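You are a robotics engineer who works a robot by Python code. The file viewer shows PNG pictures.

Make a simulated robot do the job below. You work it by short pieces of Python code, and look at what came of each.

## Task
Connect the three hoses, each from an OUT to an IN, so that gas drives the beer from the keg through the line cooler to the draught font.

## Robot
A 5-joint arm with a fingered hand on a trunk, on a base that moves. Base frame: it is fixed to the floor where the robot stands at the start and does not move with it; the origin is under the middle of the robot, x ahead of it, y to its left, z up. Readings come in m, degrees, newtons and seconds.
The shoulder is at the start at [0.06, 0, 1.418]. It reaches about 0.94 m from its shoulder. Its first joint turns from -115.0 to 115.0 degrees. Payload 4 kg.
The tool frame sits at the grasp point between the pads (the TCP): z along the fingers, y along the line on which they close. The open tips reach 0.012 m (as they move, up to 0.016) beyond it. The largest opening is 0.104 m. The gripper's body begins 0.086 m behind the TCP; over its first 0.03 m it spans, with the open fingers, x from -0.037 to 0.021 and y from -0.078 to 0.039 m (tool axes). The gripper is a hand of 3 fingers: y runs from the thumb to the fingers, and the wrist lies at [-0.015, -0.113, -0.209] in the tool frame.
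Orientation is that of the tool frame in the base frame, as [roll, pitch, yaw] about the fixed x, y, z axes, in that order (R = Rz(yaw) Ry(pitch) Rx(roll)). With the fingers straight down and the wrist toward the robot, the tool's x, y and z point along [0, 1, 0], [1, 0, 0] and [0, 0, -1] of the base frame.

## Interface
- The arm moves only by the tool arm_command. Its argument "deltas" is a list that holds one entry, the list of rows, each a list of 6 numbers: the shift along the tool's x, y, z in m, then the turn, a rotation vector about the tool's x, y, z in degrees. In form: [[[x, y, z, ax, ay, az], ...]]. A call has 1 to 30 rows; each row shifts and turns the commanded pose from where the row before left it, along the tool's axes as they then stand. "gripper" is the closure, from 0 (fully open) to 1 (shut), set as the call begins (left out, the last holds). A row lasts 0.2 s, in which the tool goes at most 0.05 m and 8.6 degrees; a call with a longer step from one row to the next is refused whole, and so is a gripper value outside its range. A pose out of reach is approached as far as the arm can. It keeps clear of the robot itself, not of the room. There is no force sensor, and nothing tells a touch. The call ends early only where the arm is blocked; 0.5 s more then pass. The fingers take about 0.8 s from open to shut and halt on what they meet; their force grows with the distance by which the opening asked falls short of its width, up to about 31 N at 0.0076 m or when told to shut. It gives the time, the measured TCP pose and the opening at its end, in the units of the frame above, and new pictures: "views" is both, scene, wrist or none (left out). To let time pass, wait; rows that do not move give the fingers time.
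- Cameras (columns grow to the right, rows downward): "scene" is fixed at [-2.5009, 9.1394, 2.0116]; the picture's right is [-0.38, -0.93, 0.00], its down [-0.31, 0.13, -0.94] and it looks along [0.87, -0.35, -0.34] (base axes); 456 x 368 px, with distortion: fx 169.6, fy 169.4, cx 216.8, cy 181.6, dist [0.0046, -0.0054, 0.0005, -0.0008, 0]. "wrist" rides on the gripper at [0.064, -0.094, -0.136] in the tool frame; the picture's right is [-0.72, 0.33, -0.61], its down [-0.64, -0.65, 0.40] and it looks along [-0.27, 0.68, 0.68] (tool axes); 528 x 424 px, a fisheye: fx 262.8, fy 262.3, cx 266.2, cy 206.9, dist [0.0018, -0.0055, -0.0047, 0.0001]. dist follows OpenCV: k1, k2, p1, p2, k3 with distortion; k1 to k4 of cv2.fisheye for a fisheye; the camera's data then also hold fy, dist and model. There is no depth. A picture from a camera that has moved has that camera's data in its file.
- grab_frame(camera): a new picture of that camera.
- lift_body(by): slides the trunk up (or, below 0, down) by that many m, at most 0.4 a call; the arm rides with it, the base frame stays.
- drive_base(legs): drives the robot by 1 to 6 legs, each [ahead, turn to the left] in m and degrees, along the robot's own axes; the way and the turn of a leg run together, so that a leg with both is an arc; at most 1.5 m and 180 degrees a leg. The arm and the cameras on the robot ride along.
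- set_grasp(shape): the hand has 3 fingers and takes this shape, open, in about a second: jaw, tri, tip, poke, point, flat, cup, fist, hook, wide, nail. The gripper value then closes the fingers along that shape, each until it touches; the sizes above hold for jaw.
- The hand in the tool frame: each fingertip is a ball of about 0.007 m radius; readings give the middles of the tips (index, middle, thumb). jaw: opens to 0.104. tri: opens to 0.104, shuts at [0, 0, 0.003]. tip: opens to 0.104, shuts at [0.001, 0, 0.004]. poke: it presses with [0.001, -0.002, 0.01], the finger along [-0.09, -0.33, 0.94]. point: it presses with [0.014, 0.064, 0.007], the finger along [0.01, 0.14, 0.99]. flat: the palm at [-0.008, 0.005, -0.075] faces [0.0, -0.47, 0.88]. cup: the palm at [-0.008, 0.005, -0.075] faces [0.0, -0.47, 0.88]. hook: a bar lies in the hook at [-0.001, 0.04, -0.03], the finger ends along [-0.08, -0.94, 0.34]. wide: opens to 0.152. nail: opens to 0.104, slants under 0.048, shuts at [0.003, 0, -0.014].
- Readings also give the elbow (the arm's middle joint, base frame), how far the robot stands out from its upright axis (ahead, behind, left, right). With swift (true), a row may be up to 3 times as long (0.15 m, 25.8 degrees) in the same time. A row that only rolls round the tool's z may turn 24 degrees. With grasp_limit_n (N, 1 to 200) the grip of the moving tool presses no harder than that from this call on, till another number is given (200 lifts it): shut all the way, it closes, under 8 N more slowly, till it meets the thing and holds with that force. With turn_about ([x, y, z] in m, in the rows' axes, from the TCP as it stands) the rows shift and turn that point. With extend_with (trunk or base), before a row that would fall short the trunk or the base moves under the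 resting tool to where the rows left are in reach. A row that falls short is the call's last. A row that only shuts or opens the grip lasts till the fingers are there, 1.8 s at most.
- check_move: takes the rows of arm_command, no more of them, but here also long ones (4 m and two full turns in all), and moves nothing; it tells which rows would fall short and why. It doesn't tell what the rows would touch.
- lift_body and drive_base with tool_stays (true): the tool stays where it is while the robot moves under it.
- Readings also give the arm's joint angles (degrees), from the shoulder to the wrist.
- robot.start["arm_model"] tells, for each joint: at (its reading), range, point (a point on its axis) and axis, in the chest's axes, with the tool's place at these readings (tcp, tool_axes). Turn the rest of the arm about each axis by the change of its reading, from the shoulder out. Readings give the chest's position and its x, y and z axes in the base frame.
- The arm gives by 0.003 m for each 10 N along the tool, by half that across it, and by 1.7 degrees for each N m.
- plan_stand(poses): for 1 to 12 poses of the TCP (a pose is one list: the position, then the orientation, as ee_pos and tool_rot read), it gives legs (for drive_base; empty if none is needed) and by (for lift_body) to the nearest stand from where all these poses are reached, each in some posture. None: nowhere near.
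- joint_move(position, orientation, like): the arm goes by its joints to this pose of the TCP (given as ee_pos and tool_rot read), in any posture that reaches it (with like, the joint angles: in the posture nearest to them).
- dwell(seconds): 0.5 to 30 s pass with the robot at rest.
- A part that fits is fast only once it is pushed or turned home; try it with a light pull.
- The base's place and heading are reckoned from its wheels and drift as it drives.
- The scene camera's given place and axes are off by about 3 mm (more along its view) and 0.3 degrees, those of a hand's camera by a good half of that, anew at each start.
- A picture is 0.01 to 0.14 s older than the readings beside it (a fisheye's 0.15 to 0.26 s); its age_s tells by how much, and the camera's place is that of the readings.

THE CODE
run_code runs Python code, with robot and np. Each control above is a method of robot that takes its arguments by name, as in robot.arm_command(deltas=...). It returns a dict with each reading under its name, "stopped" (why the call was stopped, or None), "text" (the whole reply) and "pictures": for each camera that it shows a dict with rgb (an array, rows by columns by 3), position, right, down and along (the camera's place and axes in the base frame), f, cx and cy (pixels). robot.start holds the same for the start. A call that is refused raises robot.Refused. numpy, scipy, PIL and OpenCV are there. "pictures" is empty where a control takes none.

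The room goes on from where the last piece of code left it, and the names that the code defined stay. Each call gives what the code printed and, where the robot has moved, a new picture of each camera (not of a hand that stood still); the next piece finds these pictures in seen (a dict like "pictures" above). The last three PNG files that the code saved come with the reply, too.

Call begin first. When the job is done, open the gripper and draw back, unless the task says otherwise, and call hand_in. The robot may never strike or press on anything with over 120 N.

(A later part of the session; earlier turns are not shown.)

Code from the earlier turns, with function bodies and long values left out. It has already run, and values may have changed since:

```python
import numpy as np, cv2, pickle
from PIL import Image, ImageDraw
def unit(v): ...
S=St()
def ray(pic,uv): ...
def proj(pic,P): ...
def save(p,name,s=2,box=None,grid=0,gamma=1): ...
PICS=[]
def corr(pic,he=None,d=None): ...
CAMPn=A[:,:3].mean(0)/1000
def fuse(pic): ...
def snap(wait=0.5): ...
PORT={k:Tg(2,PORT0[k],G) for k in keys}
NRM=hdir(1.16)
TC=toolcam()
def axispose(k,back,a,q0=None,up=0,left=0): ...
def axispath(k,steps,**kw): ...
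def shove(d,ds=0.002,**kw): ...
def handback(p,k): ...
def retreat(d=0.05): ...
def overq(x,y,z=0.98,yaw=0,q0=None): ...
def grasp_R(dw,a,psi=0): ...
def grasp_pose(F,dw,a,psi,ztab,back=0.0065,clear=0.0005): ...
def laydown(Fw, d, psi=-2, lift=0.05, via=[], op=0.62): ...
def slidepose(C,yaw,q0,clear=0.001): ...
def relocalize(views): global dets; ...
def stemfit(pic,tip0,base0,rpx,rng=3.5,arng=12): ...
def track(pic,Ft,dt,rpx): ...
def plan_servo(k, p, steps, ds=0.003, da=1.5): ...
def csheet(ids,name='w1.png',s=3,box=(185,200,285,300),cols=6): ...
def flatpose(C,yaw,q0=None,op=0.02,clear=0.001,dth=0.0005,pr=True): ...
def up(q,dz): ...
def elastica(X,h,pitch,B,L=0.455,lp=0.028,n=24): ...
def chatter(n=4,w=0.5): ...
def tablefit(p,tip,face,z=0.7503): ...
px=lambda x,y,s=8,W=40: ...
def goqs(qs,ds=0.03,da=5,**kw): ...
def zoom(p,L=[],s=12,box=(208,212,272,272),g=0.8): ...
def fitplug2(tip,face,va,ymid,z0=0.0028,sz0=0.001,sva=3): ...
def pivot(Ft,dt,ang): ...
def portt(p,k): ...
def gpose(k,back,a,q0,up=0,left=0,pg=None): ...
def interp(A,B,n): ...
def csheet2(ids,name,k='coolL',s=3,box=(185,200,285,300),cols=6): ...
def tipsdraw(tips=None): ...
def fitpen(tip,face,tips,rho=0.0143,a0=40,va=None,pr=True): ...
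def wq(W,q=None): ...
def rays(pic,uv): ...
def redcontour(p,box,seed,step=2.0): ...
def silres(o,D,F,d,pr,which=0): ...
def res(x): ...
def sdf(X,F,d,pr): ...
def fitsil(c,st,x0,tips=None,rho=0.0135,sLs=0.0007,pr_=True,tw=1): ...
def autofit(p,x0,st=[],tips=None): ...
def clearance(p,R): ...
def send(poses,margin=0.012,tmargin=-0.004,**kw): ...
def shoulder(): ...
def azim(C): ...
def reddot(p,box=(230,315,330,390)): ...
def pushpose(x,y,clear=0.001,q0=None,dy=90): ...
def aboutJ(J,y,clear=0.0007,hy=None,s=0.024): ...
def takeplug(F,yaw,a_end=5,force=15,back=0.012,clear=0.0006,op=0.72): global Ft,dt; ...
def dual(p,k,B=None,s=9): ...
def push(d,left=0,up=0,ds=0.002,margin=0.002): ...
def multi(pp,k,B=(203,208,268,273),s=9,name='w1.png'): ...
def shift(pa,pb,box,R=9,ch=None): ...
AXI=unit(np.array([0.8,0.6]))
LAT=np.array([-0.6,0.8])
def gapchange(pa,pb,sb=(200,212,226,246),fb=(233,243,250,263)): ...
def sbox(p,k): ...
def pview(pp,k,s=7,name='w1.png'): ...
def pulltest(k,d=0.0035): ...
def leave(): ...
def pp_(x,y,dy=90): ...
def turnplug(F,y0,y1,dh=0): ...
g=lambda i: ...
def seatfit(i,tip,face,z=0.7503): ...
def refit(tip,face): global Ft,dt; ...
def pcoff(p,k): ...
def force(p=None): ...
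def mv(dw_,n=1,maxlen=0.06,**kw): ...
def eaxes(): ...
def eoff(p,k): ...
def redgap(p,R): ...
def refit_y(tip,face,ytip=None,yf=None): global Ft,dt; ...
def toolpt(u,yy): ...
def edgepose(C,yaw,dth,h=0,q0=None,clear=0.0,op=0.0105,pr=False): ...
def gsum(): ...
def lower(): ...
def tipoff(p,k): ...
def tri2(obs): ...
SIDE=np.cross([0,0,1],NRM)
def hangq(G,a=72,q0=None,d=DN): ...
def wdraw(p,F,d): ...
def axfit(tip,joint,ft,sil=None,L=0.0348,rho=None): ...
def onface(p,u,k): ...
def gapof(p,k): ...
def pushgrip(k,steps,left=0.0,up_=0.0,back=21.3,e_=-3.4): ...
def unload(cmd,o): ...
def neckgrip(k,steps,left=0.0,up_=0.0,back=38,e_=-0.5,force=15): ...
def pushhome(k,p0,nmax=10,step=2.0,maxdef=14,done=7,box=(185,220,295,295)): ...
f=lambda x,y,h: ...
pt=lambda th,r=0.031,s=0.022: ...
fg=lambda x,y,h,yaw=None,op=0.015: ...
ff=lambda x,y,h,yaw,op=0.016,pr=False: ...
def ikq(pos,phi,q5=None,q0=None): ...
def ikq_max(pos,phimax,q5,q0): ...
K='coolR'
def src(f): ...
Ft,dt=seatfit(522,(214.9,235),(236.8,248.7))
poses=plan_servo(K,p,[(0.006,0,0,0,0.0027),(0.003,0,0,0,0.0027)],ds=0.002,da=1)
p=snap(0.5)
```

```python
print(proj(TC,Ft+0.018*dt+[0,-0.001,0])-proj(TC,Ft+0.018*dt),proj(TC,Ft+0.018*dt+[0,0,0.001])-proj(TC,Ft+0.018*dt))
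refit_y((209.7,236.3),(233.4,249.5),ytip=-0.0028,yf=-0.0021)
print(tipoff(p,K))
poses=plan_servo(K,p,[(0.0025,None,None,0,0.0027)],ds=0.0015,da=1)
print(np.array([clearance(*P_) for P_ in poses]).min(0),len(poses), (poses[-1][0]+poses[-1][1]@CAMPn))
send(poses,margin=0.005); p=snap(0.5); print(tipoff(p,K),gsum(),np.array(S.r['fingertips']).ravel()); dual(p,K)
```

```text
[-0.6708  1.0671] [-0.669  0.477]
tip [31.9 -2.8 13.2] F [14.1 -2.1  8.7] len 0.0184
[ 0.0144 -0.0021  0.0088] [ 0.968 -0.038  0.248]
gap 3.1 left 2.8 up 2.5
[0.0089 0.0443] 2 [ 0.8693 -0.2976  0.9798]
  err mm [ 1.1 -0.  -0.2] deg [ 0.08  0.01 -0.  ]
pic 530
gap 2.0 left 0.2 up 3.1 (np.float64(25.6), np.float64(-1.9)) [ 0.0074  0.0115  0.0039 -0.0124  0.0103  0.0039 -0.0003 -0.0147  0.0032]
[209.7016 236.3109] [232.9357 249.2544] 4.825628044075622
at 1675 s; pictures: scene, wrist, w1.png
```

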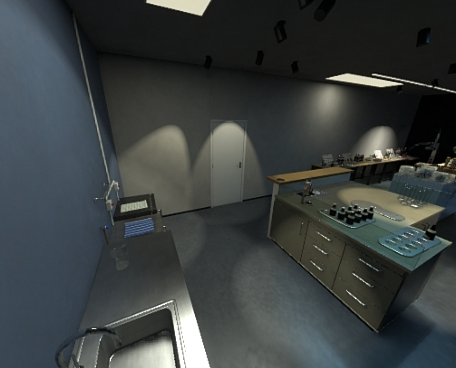

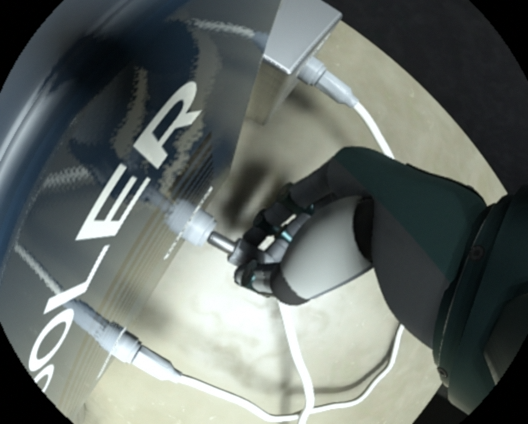

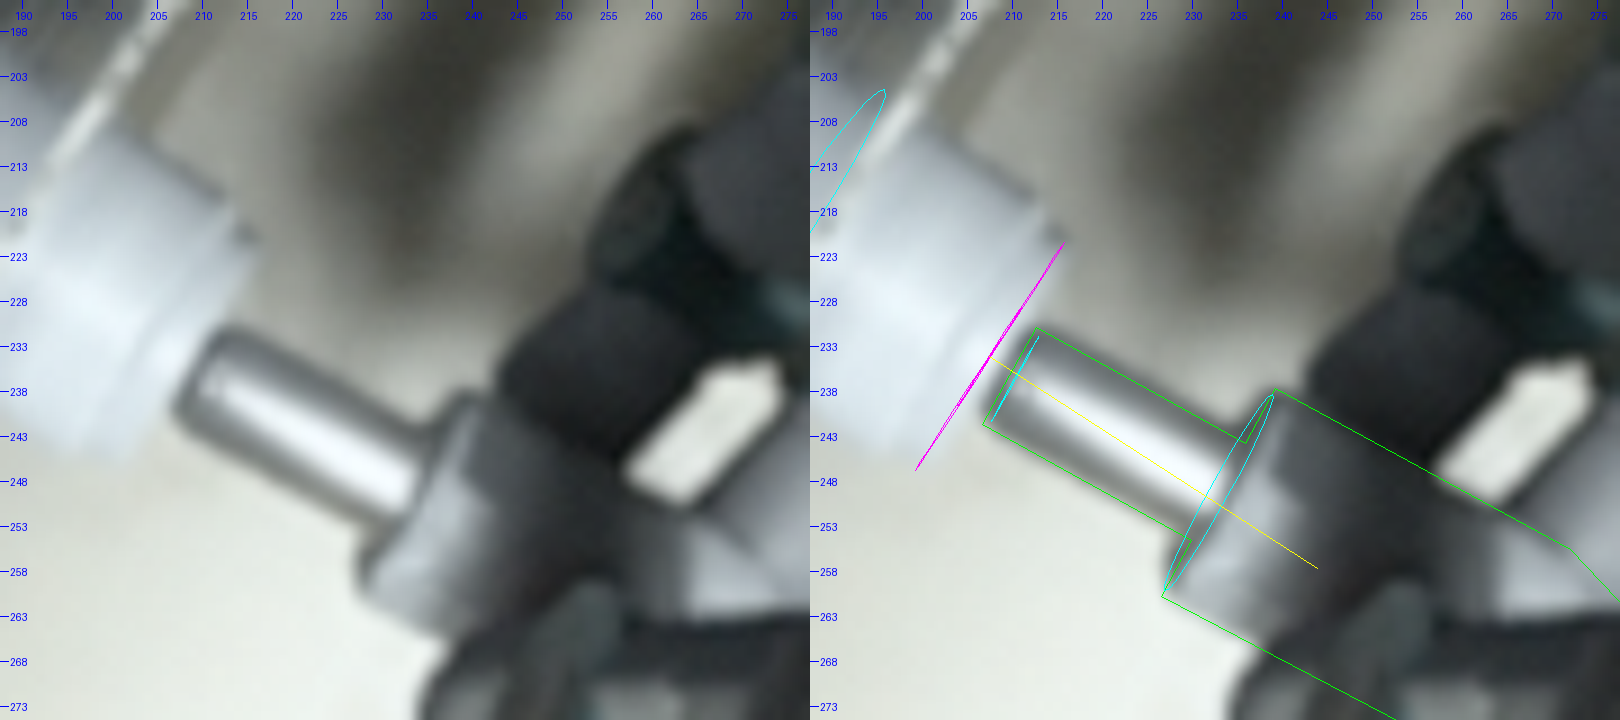

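```python
p0=p; pp=[p0]
for i in range(2):
    mv(NRM*0.002,1); x=snap(0.5); pp.append(x); print(tipoff(x,K),gsum(),np.array(S.r['fingertips']).ravel())
multi(pp,K,B=(195,208,265,273),s=8)
```

```text
pic 531
gap 1.2 left 0.8 up 2.5 (np.float64(25.1), np.float64(-2.2)) [ 0.0061  0.0105  0.0041 -0.0124  0.0103  0.0039 -0.0003 -0.0147  0.0032]
pic 532
gap 2.1 left -0.0 up 0.7 (np.float64(26.3), np.float64(-2.4)) [ 0.0074  0.0105  0.0042 -0.0108  0.0109  0.0037 -0.0016 -0.0156  0.003 ]
at 1677 s; pictures: scene, wrist, w1.png
```

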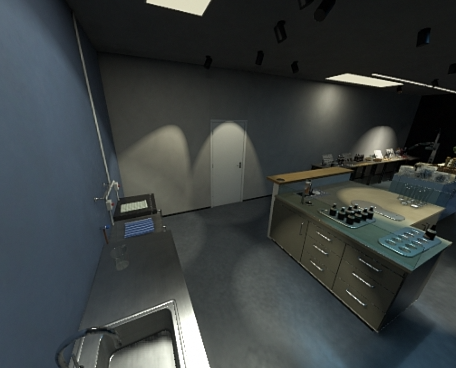

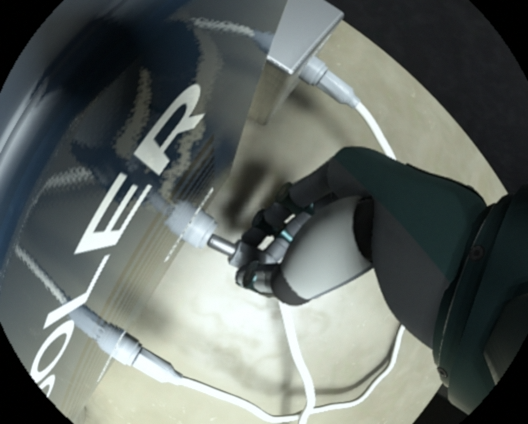

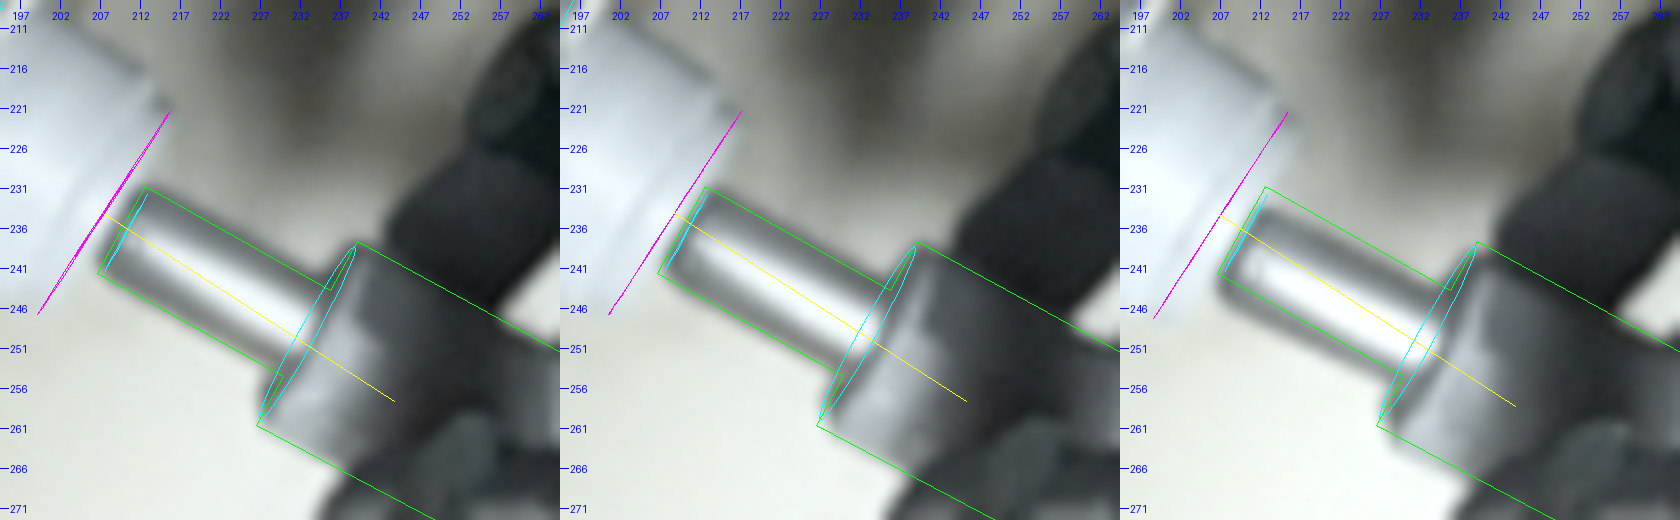

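```python
mv(-NRM*0.005,2); p=snap(0.5); print(tipoff(p,K),gsum(),np.array(S.r['fingertips']).ravel()); dual(p,K)
save(p,'w2.png',s=5,box=(80,130,260,290),gamma=0.8)
```

```text
pic 533
gap 3.8 left -0.0 up 2.4 (np.float64(25.7), np.float64(-2.0)) [ 0.005   0.0113  0.0052 -0.0106  0.0105  0.0032  0.0029 -0.0148  0.0034]
[209.7016 236.3109] [232.9357 249.2544] 4.825628044075622
at 1679 s; pictures: scene, wrist, w1.png, w2.png
```

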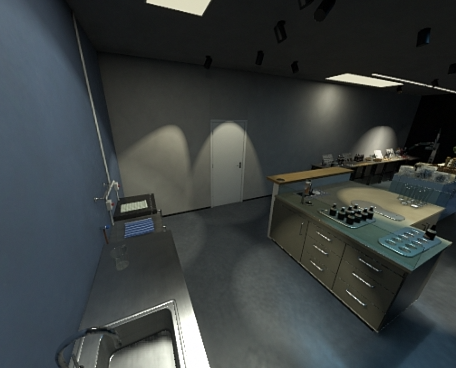

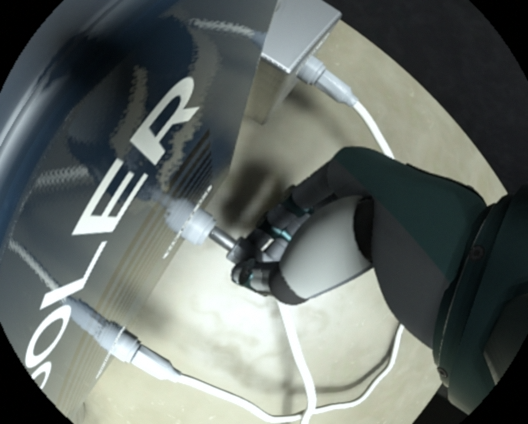

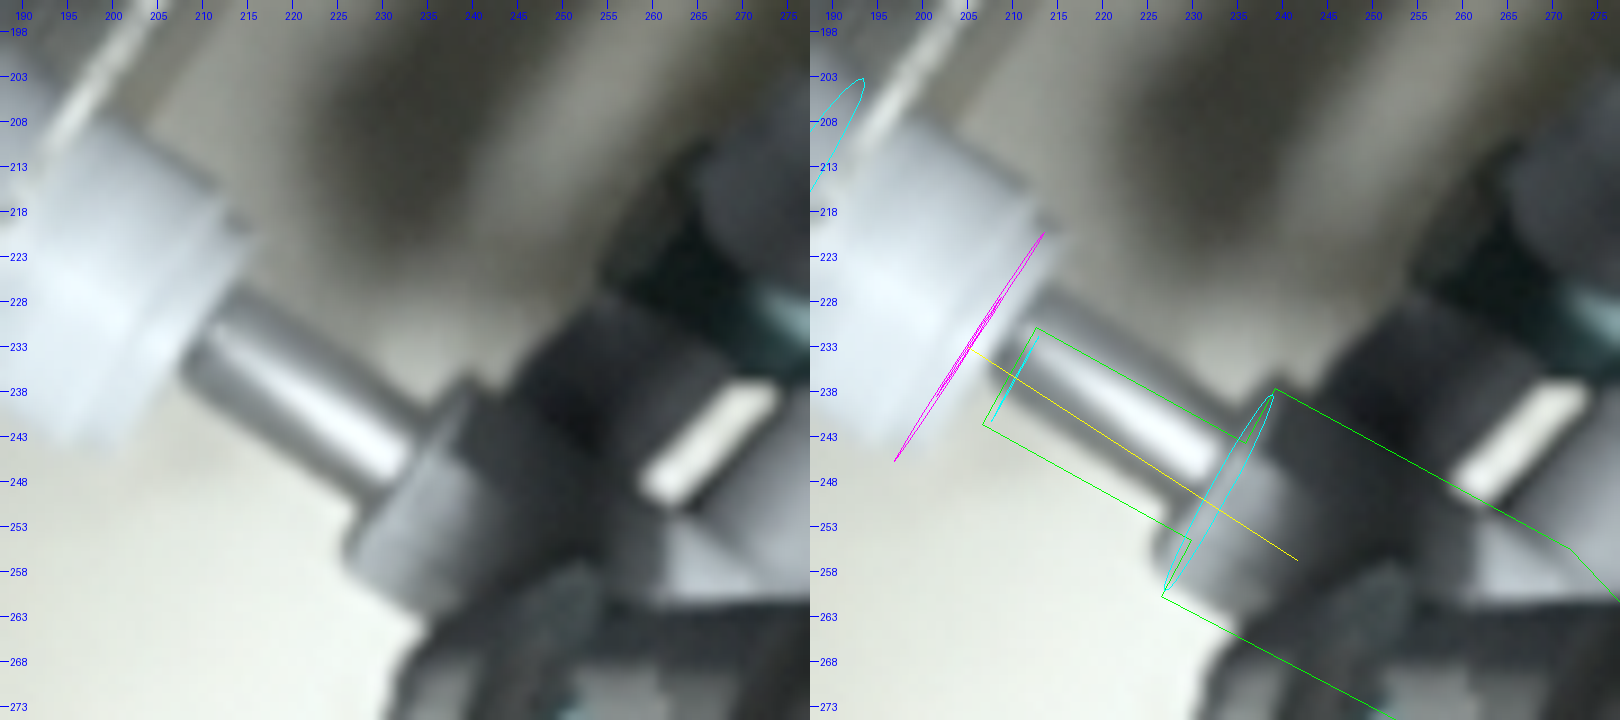

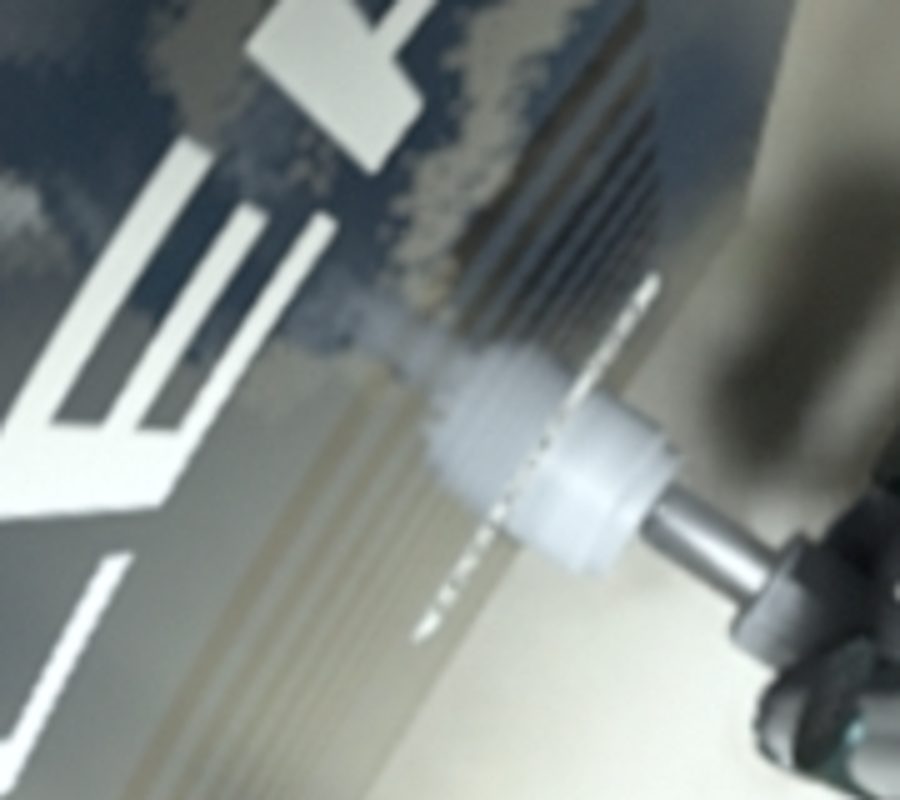

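```python
def refit_plane(tip,face,z0=0.0043,sl=0.2):
    global Ft,dt
    o=np.array(TC['position']); n=np.array([-sl,0,1.]); out=[]
    for u in (tip,face):
        r_=ray(TC,np.array(u,float)); out.append(o+r_*(z0-n@o)/(n@r_))
    T_,F_=out; d=unit(T_-F_); print('tip',(T_*1000).round(1),'F',(F_*1000).round(1),'len',np.linalg.norm(T_-F_).round(4),'y0 %.1f'%((F_[1]-F_[0]*d[1]/d[0])*1000),'yaw %.1f'%np.degrees(np.arcsin(d[1])))
    assert np.linalg.norm(F_-Ft)<0.006
    dt=d; Ft=T_-0.018*dt
for t_,f_ in (((209.6,237.8),(233.7,250.2)),((212.3,233.8),(234.6,248.3)),((209.7,236.3),(233.4,249.5))):
    refit_plane(t_,f_)
print('C was',tipoff(corr(fuse(PICS[530])),K))
refit_plane((210.5,231.3),(232.3,246.2)); print(tipoff(p,K))
mv(-NRM*0.002,1); p=snap(0.5); print(tipoff(p,K),gsum(),np.array(S.r['fingertips']).ravel()); dual(p,K)
```

```text
tip [31.9 -5.3 10.7] F [14.2 -3.4  7.1] len 0.0182 y0 -1.8 yaw -6.2
tip [31.8 -1.5 10.7] F [14.3 -1.7  7.2] len 0.0179 y0 -1.8 yaw 0.5
tip [32.4 -4.3 10.8] F [14.6 -3.   7.2] len 0.0182 y0 -2.0 yaw -4.0
C was gap 2.0 left 0.0 up 6.0
tip [33.7 -0.7 11. ] F [16.3 -1.3  7.6] len 0.0178 y0 -1.8 yaw 2.0
gap 2.4 left -3.2 up 3.3
pic 534
gap 4.3 left -2.5 up 4.4 (np.float64(27.6), np.float64(-1.9)) [ 0.0071  0.0114  0.0043 -0.0093  0.0123  0.004   0.0011 -0.0157  0.0025]
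[210.5013 231.3122] [232.5719 246.3931] 4.855096527779694
at 1680 s; pictures: scene, wrist, w1.png
```

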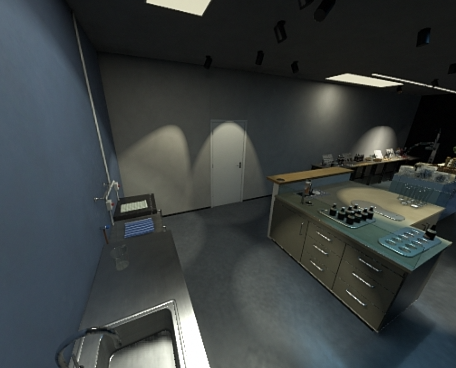

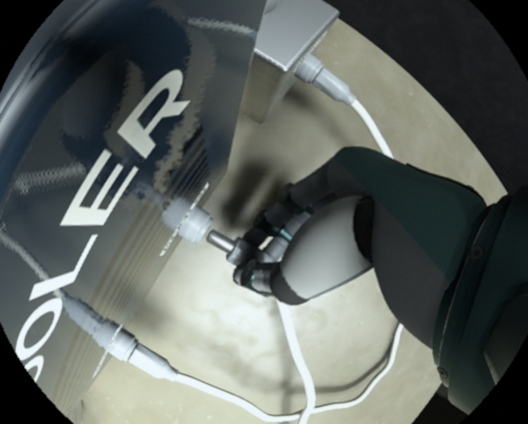

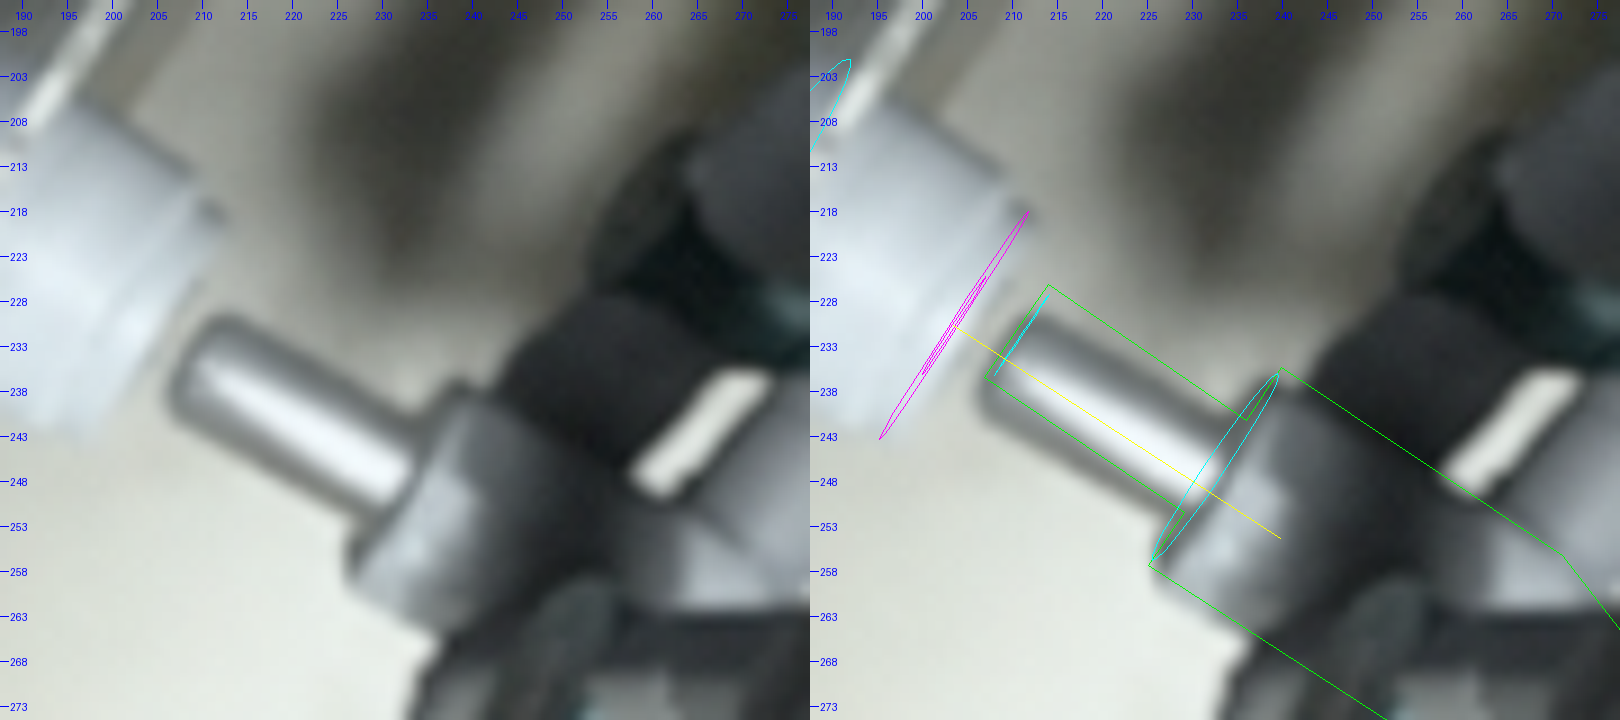

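```python
refit_plane((209.0,235.0),(232.2,248.2)); print(tipoff(p,K))
poses=plan_servo(K,p,[(0.0018,None,None,0,0.0025)],ds=0.0012,da=1)
print(np.array([clearance(*P_) for P_ in poses]).min(0),len(poses), (poses[-1][0]+poses[-1][1]@CAMPn))
send(poses,margin=0.005); p=snap(0.5); print(tipoff(p,K),gsum(),np.array(S.r['fingertips']).ravel()); dual(p,K)
```

```text
tip [33.2 -3.8 10.9] F [15.7 -2.7  7.4] len 0.0179 y0 -1.7 yaw -3.5
gap 4.8 left 0.0 up 6.1
[0.008  0.0412] 4 [ 0.8703 -0.2974  0.9766]
  err mm [-0.8 -0.   0.9] deg [-0.01  0.1  -0.  ]
pic 535
gap 1.9 left -0.4 up 2.2 (np.float64(27.0), np.float64(-2.4)) [ 0.007   0.01    0.0043 -0.0093  0.0123  0.004   0.0006 -0.0159  0.0028]
[209.0016 235.0112] [232.3225 248.2778] 7.902457972024403
at 1682 s; pictures: scene, wrist, w1.png
```

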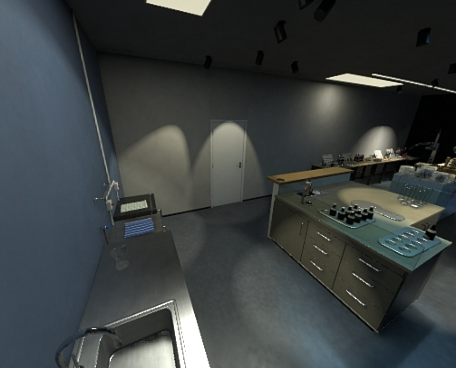

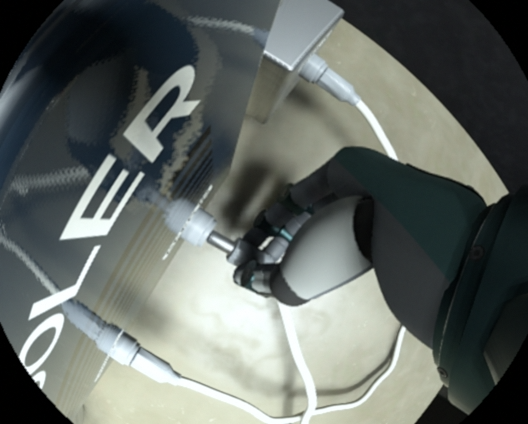

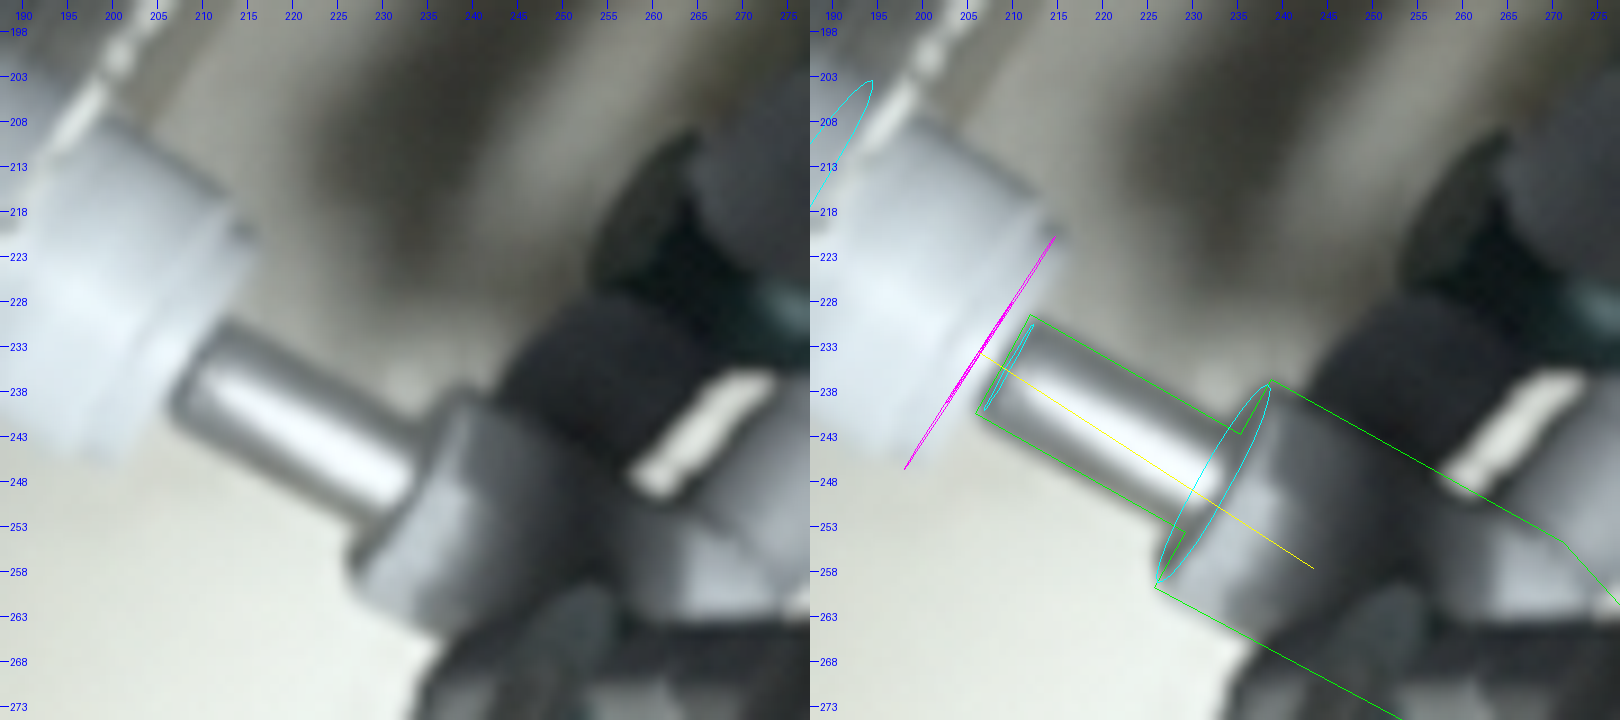

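```python
p0=p
mv(NRM*0.0022,1); x=snap(0.5); print(tipoff(x,K),gsum(),np.array(S.r['fingertips']).ravel())
gapchange(p0,x,sb=(198,212,218,228),fb=(226,243,243,261))
multi([p0,x],K,B=(195,208,265,273),s=10)
```

```text
pic 536
gap 1.2 left -0.4 up 1.2 (np.float64(25.6), np.float64(-2.3)) [ 0.007   0.01    0.0043 -0.0108  0.011   0.0042 -0.0001 -0.0151  0.0027]
socket moved along 1.9 lat -0.6 | plug along 1.5 lat -0.5 | deeper by 0.5 mm  (1.00 0.96)
at 1683 s; pictures: scene, wrist, w1.png
```

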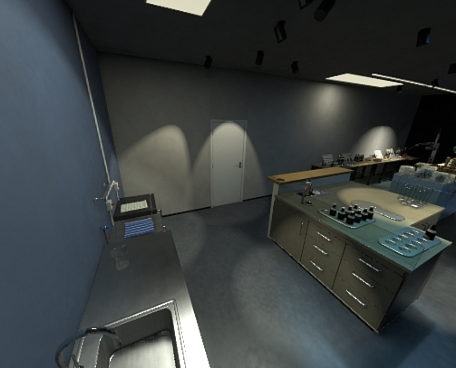

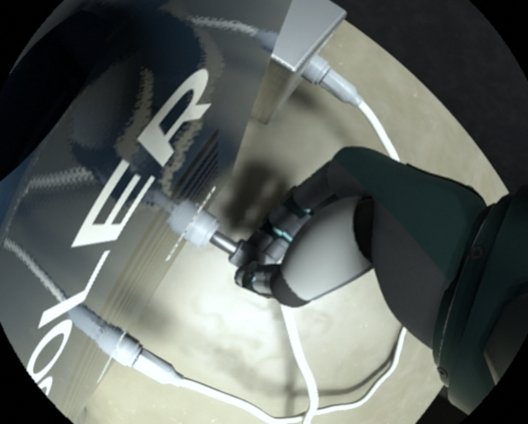

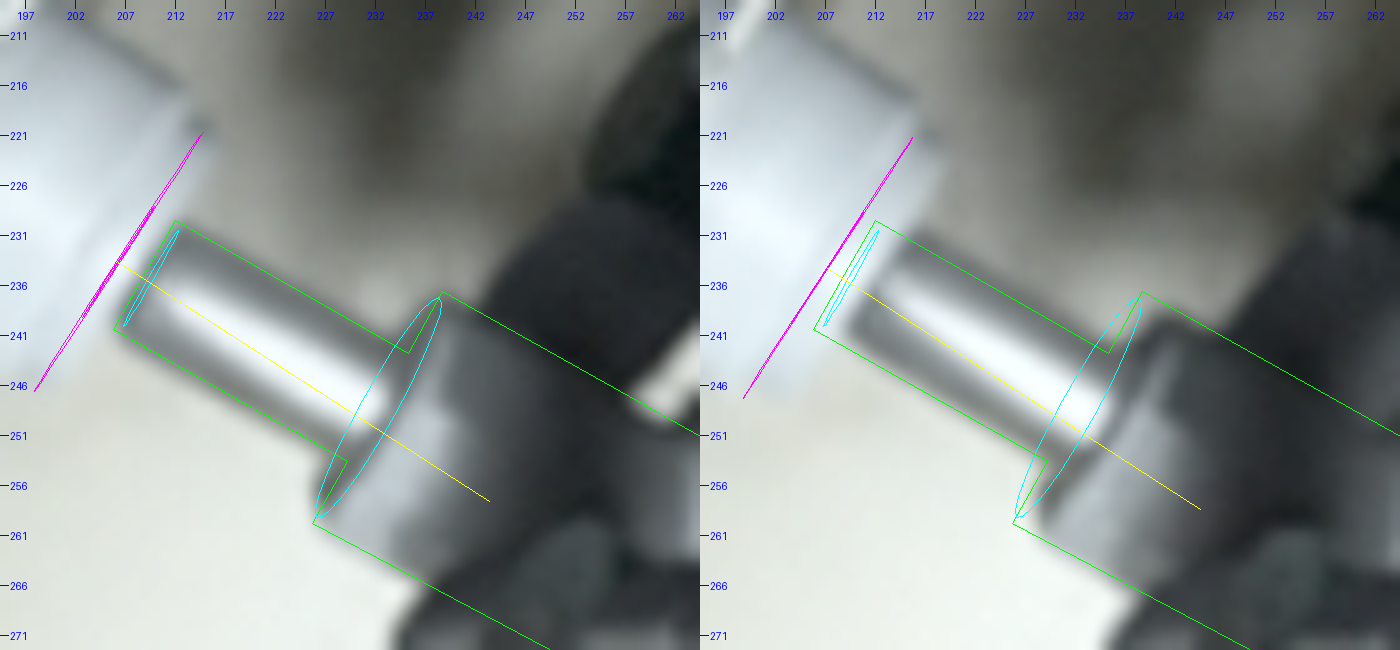

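```python
SB=(198,212,218,228); FB=(226,243,243,261)
mv(-NRM*0.003,1); mv([0,0,0.0019],1); pa=snap(0.5); print(tipoff(pa,K),gsum()); gapchange(p0,pa,sb=SB,fb=FB)
mv(NRM*0.003,2); x=snap(0.5); print(tipoff(x,K),gsum(),np.array(S.r['fingertips']).ravel())
gapchange(p0,x,sb=SB,fb=FB)
multi([pa,x],K,B=(195,208,265,273),s=10)
```

```text
pic 537
gap 1.9 left 0.3 up 3.6 (np.float64(27.0), np.float64(-2.8))
socket moved along 0.0 lat -0.2 | plug along 0.4 lat -1.7 | deeper by -0.3 mm  (1.00 0.91)
pic 538
gap -0.1 left -0.4 up 3.2 (np.float64(25.2), np.float64(-2.0)) [ 0.0039  0.0103  0.0048 -0.0108  0.011   0.0042 -0.001  -0.0146  0.0031]
socket moved along 1.6 lat -0.2 | plug along 1.4 lat -1.4 | deeper by 0.3 mm  (0.99 0.92)
at 1686 s; pictures: scene, wrist, w1.png
```

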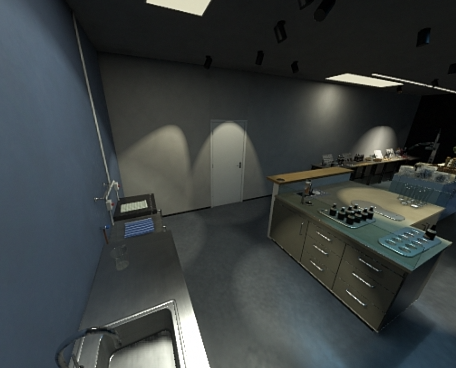

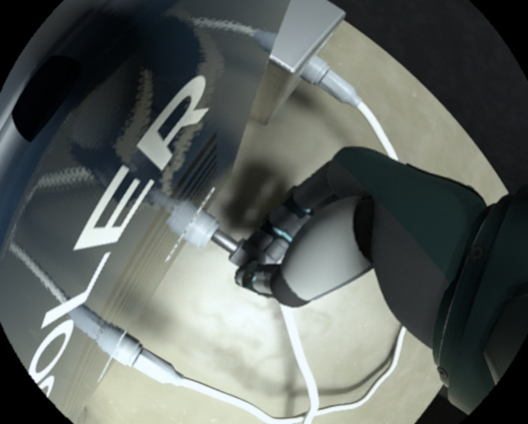

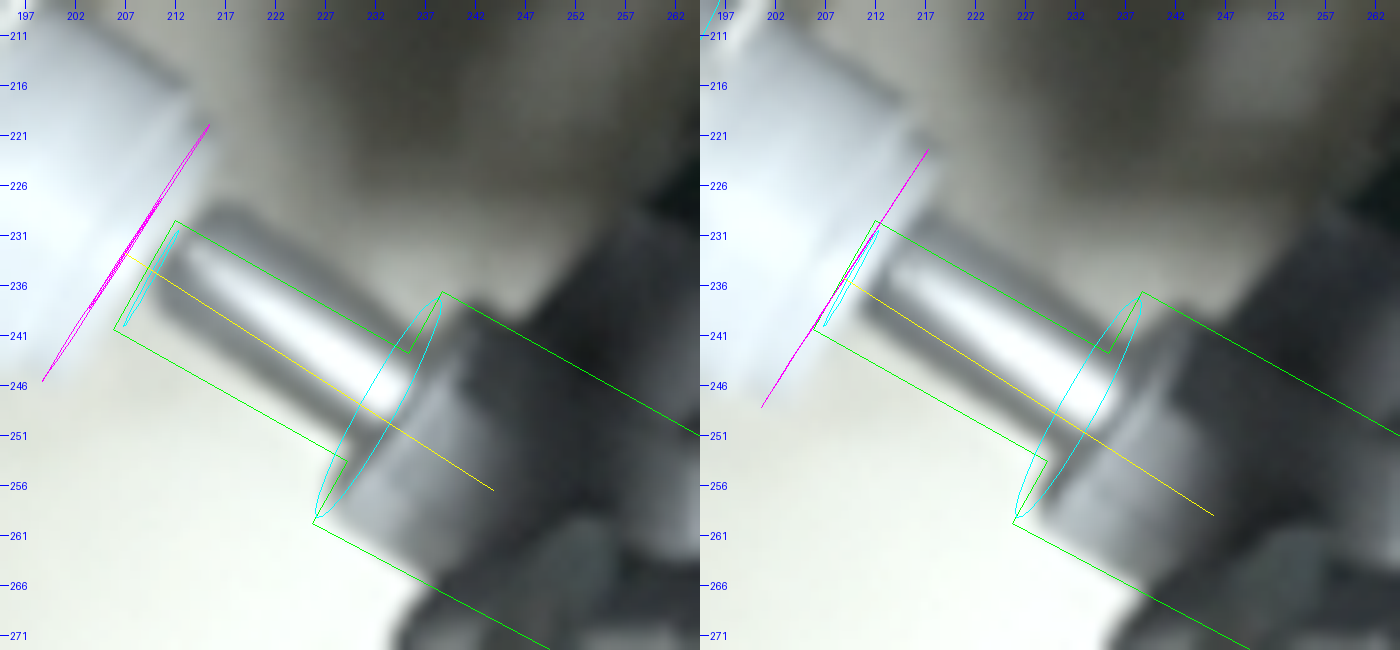

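```python
mv(-NRM*0.0035,2); p=snap(0.5); print(tipoff(p,K),gsum(),np.array(S.r['fingertips']).ravel()); dual(p,K,B=(193,208,263,273),s=11)
print(S.R[:,1],S.R[:,2])
```

```text
pic 539
gap 2.3 left -0.2 up 3.4 (np.float64(25.2), np.float64(-2.0)) [ 0.0039  0.0103  0.0048 -0.0108  0.011   0.0042 -0.001  -0.0146  0.0031]
[209.0016 235.0112] [232.3225 248.2778] 7.902457972024403
[ 0.0231 -0.8225 -0.5684] [ 0.187   0.562  -0.8057]
at 1688 s; pictures: scene, wrist, w1.png
```

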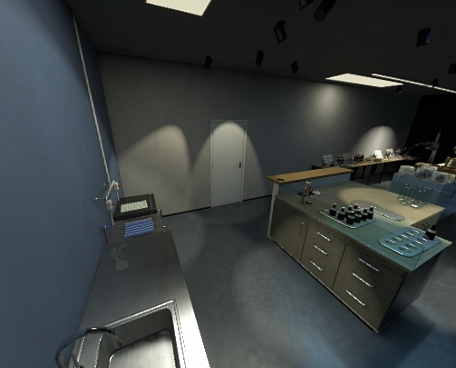

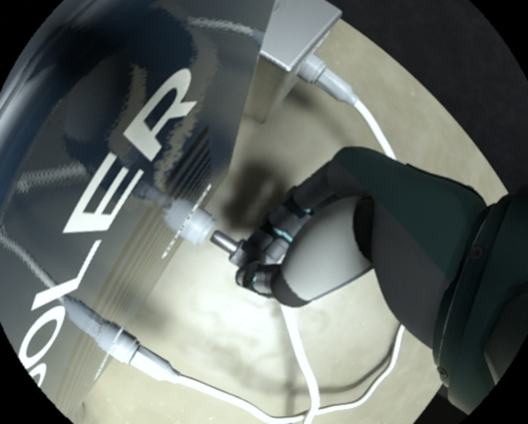

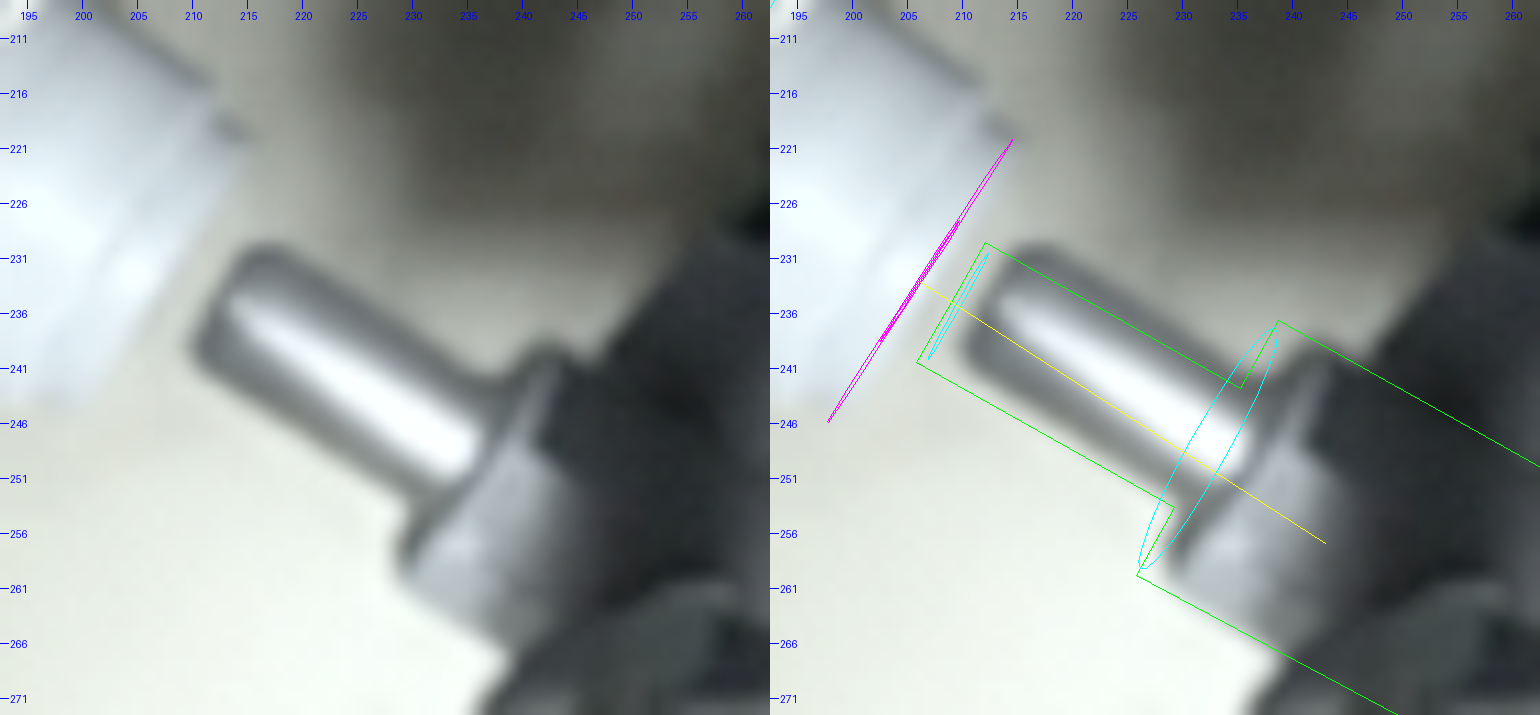

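```python
def brview(p,box=(175,195,255,275),s=11,L=[]):
    a=np.array(p['rgb']).astype(float); v=np.clip(128+(a[...,2]-a[...,0])*5,0,255).astype(np.uint8); q=dict(p); q['rgb']=np.dstack([v]*3)
    return zoom(q,L,s,box,1)
Image.fromarray(np.hstack([brview(p,L=portt(p,K)),zoom(p,[],11,(175,195,255,275),2.5)])).save('w1.png')
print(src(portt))
```

```text
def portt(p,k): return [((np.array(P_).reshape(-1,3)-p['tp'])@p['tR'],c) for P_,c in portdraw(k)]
at 1688 s; pictures: w1.png
```

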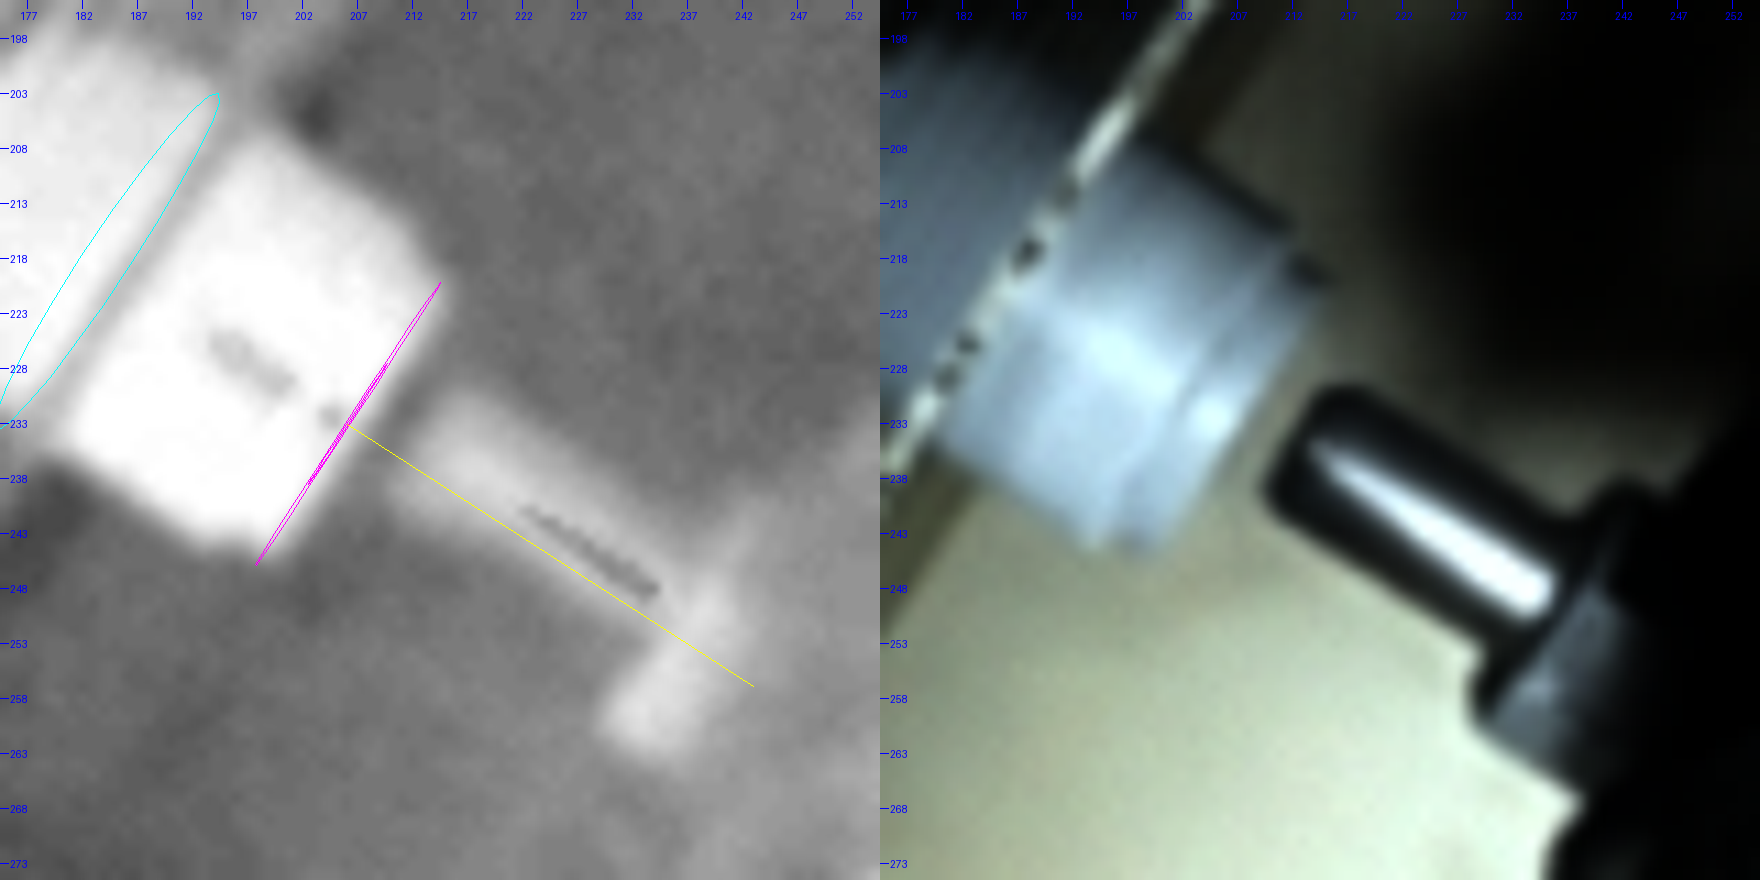

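```python
refit_plane((212.7,235.0),(235.6,249.3)); print(tipoff(p,K))
poses=plan_servo(K,p,[(0.0028,None,None,-0.0003,-0.0002)],ds=0.0012,da=1)
print(np.array([clearance(*P_) for P_ in poses]).min(0),len(poses), (poses[-1][0]+poses[-1][1]@CAMPn))
send(poses,margin=0.005); pa=snap(0.5); print(tipoff(pa,K),gsum())
s_=shift(p,pa,(209,229,226,246),6); print('tip shift',s_)
pp=[pa]
if np.abs(s_[0]).max()<0.8:
    mv(NRM*0.0036,3); x=snap(0.5); print(tipoff(x,K),gsum(),np.array(S.r['fingertips']).ravel()); gapchange(p0,x,sb=SB,fb=FB); pp.append(x)
multi(pp,K,B=(195,208,265,273),s=10)
```

```text
tip [31.2 -2.2 10.5] F [13.4 -2.   7. ] len 0.0182 y0 -1.8 yaw -0.7
gap 4.4 left -1.5 up 2.5
[0.0071 0.0397] 3 [ 0.8712 -0.2966  0.975 ]
  err mm [-1.3  0.4 -0.9] deg [-0.04 -0.   -0.  ]
pic 540
gap 3.4 left -0.2 up -0.0 (np.float64(26.8), np.float64(-2.2))
tip shift (array([-0.5,  3. ]), np.float32(0.97975975))
at 1689 s; pictures: scene, wrist, w1.png
```

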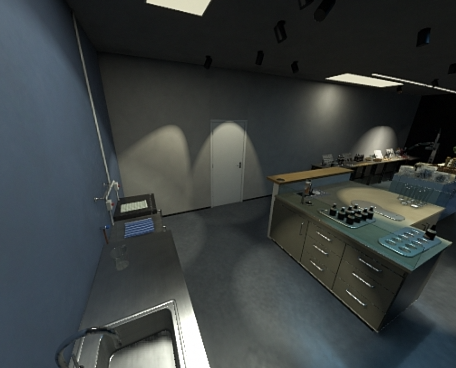

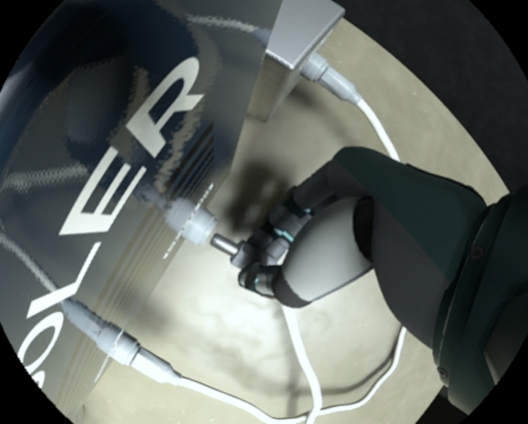

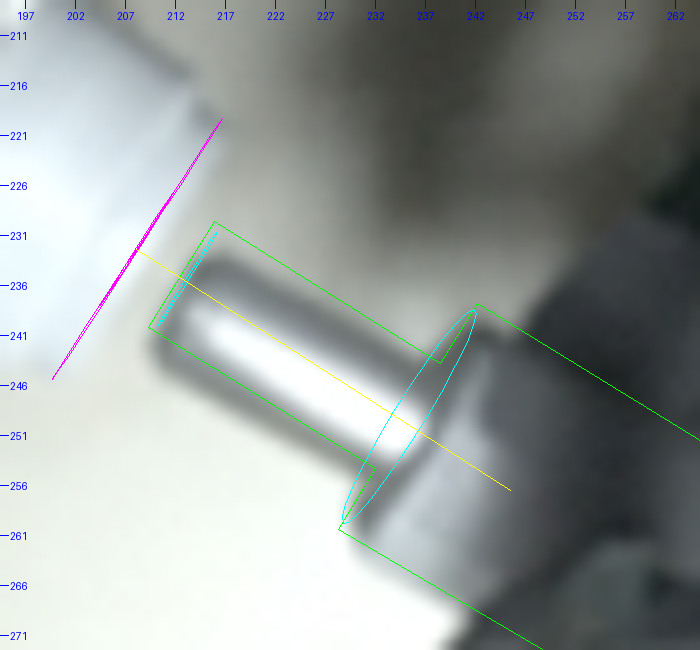

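```python
REF=dict(p=p,tip=np.array([212.7,235.0]),face=np.array([235.6,249.3]))
def trackplug(x):
    st,c1=shift(REF['p'],x,(211,230,226,246),7); sf,c2=shift(REF['p'],x,(228,241,245,262),6)
    # lateral shift of the stem from the tip patch, shift along the stem from the face patch
    st2=st-AXI*(st@AXI)+AXI*(sf@AXI)
    tip=REF['tip']+sf+(st2-sf)*1.22; print('   track',tip.round(1),(REF['face']+sf).round(1),round(float(c1),2),round(float(c2),2)); assert min(c1,c2)>0.8
    refit_plane(tip,REF['face']+sf)
def centre(x,up_,gap=0.0026,left=-0.0003,n=4):
    for i in range(n):
        trackplug(x); d=x['tp']+x['tR']@(Ft+0.018*dt)-PORT[K]; print('  ',tipoff(x,K))
        if abs(d@SIDE-left)<0.00055 and abs(d[2]-up_)<0.0008 and -d@NRM<gap+0.0012: return x,True
        dd=-NRM*gap+SIDE*left+[0,0,up_]-d; assert np.linalg.norm(dd)<0.008
        mv(dd,max(1,int(np.linalg.norm(dd)/0.0012))); x=snap(0.5)
    return x,False
def poke(x,extra=0.0018):
    g_=gapof(x,K)/1000-0.0009; assert g_<0.005
    mv(NRM*(g_+extra),3); y=snap(0.5); print('poke',tipoff(y,K),gsum()); dp=gapchange(p0,y,sb=SB,fb=FB); return y,dp
print(AXI,LAT)
pa,ok=centre(pa,-0.0002); pp=[pa]
if ok: x,dp=poke(pa); pp.append(x)
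multi(pp,K,B=(195,208,265,273),s=10)
```

```text
[0.8 0.6] [-0.6  0.8]
   track [212.7 238.8] [236.6 251.8] 0.98 0.97
tip [29.8 -4.6 10.3] F [12.  -3.2  6.7] len 0.0183 y0 -2.3 yaw -4.4
   gap 4.8 left 1.8 up 1.4
pic 541
   track [212.8 238.3] [236.4 251.8] 0.98 0.98
tip [30.  -4.3 10.3] F [12.1 -3.3  6.7] len 0.0182 y0 -2.7 yaw -3.1
   gap 2.3 left -0.9 up -1.3
pic 542
   track [212.6 237.3] [236.1 250.8] 0.96 0.98
tip [30.4 -3.8 10.4] F [12.6 -2.8  6.8] len 0.0182 y0 -2.1 yaw -3.1
   gap 1.5 left -0.1 up -0.2
pic 543
poke gap 0.5 left 0.1 up 0.2 (np.float64(25.8), np.float64(-2.2))
socket moved along 4.3 lat 0.0 | plug along 2.2 lat -0.3 | deeper by 2.0 mm  (0.99 0.96)
at 1693 s; pictures: scene, wrist, w1.png
```

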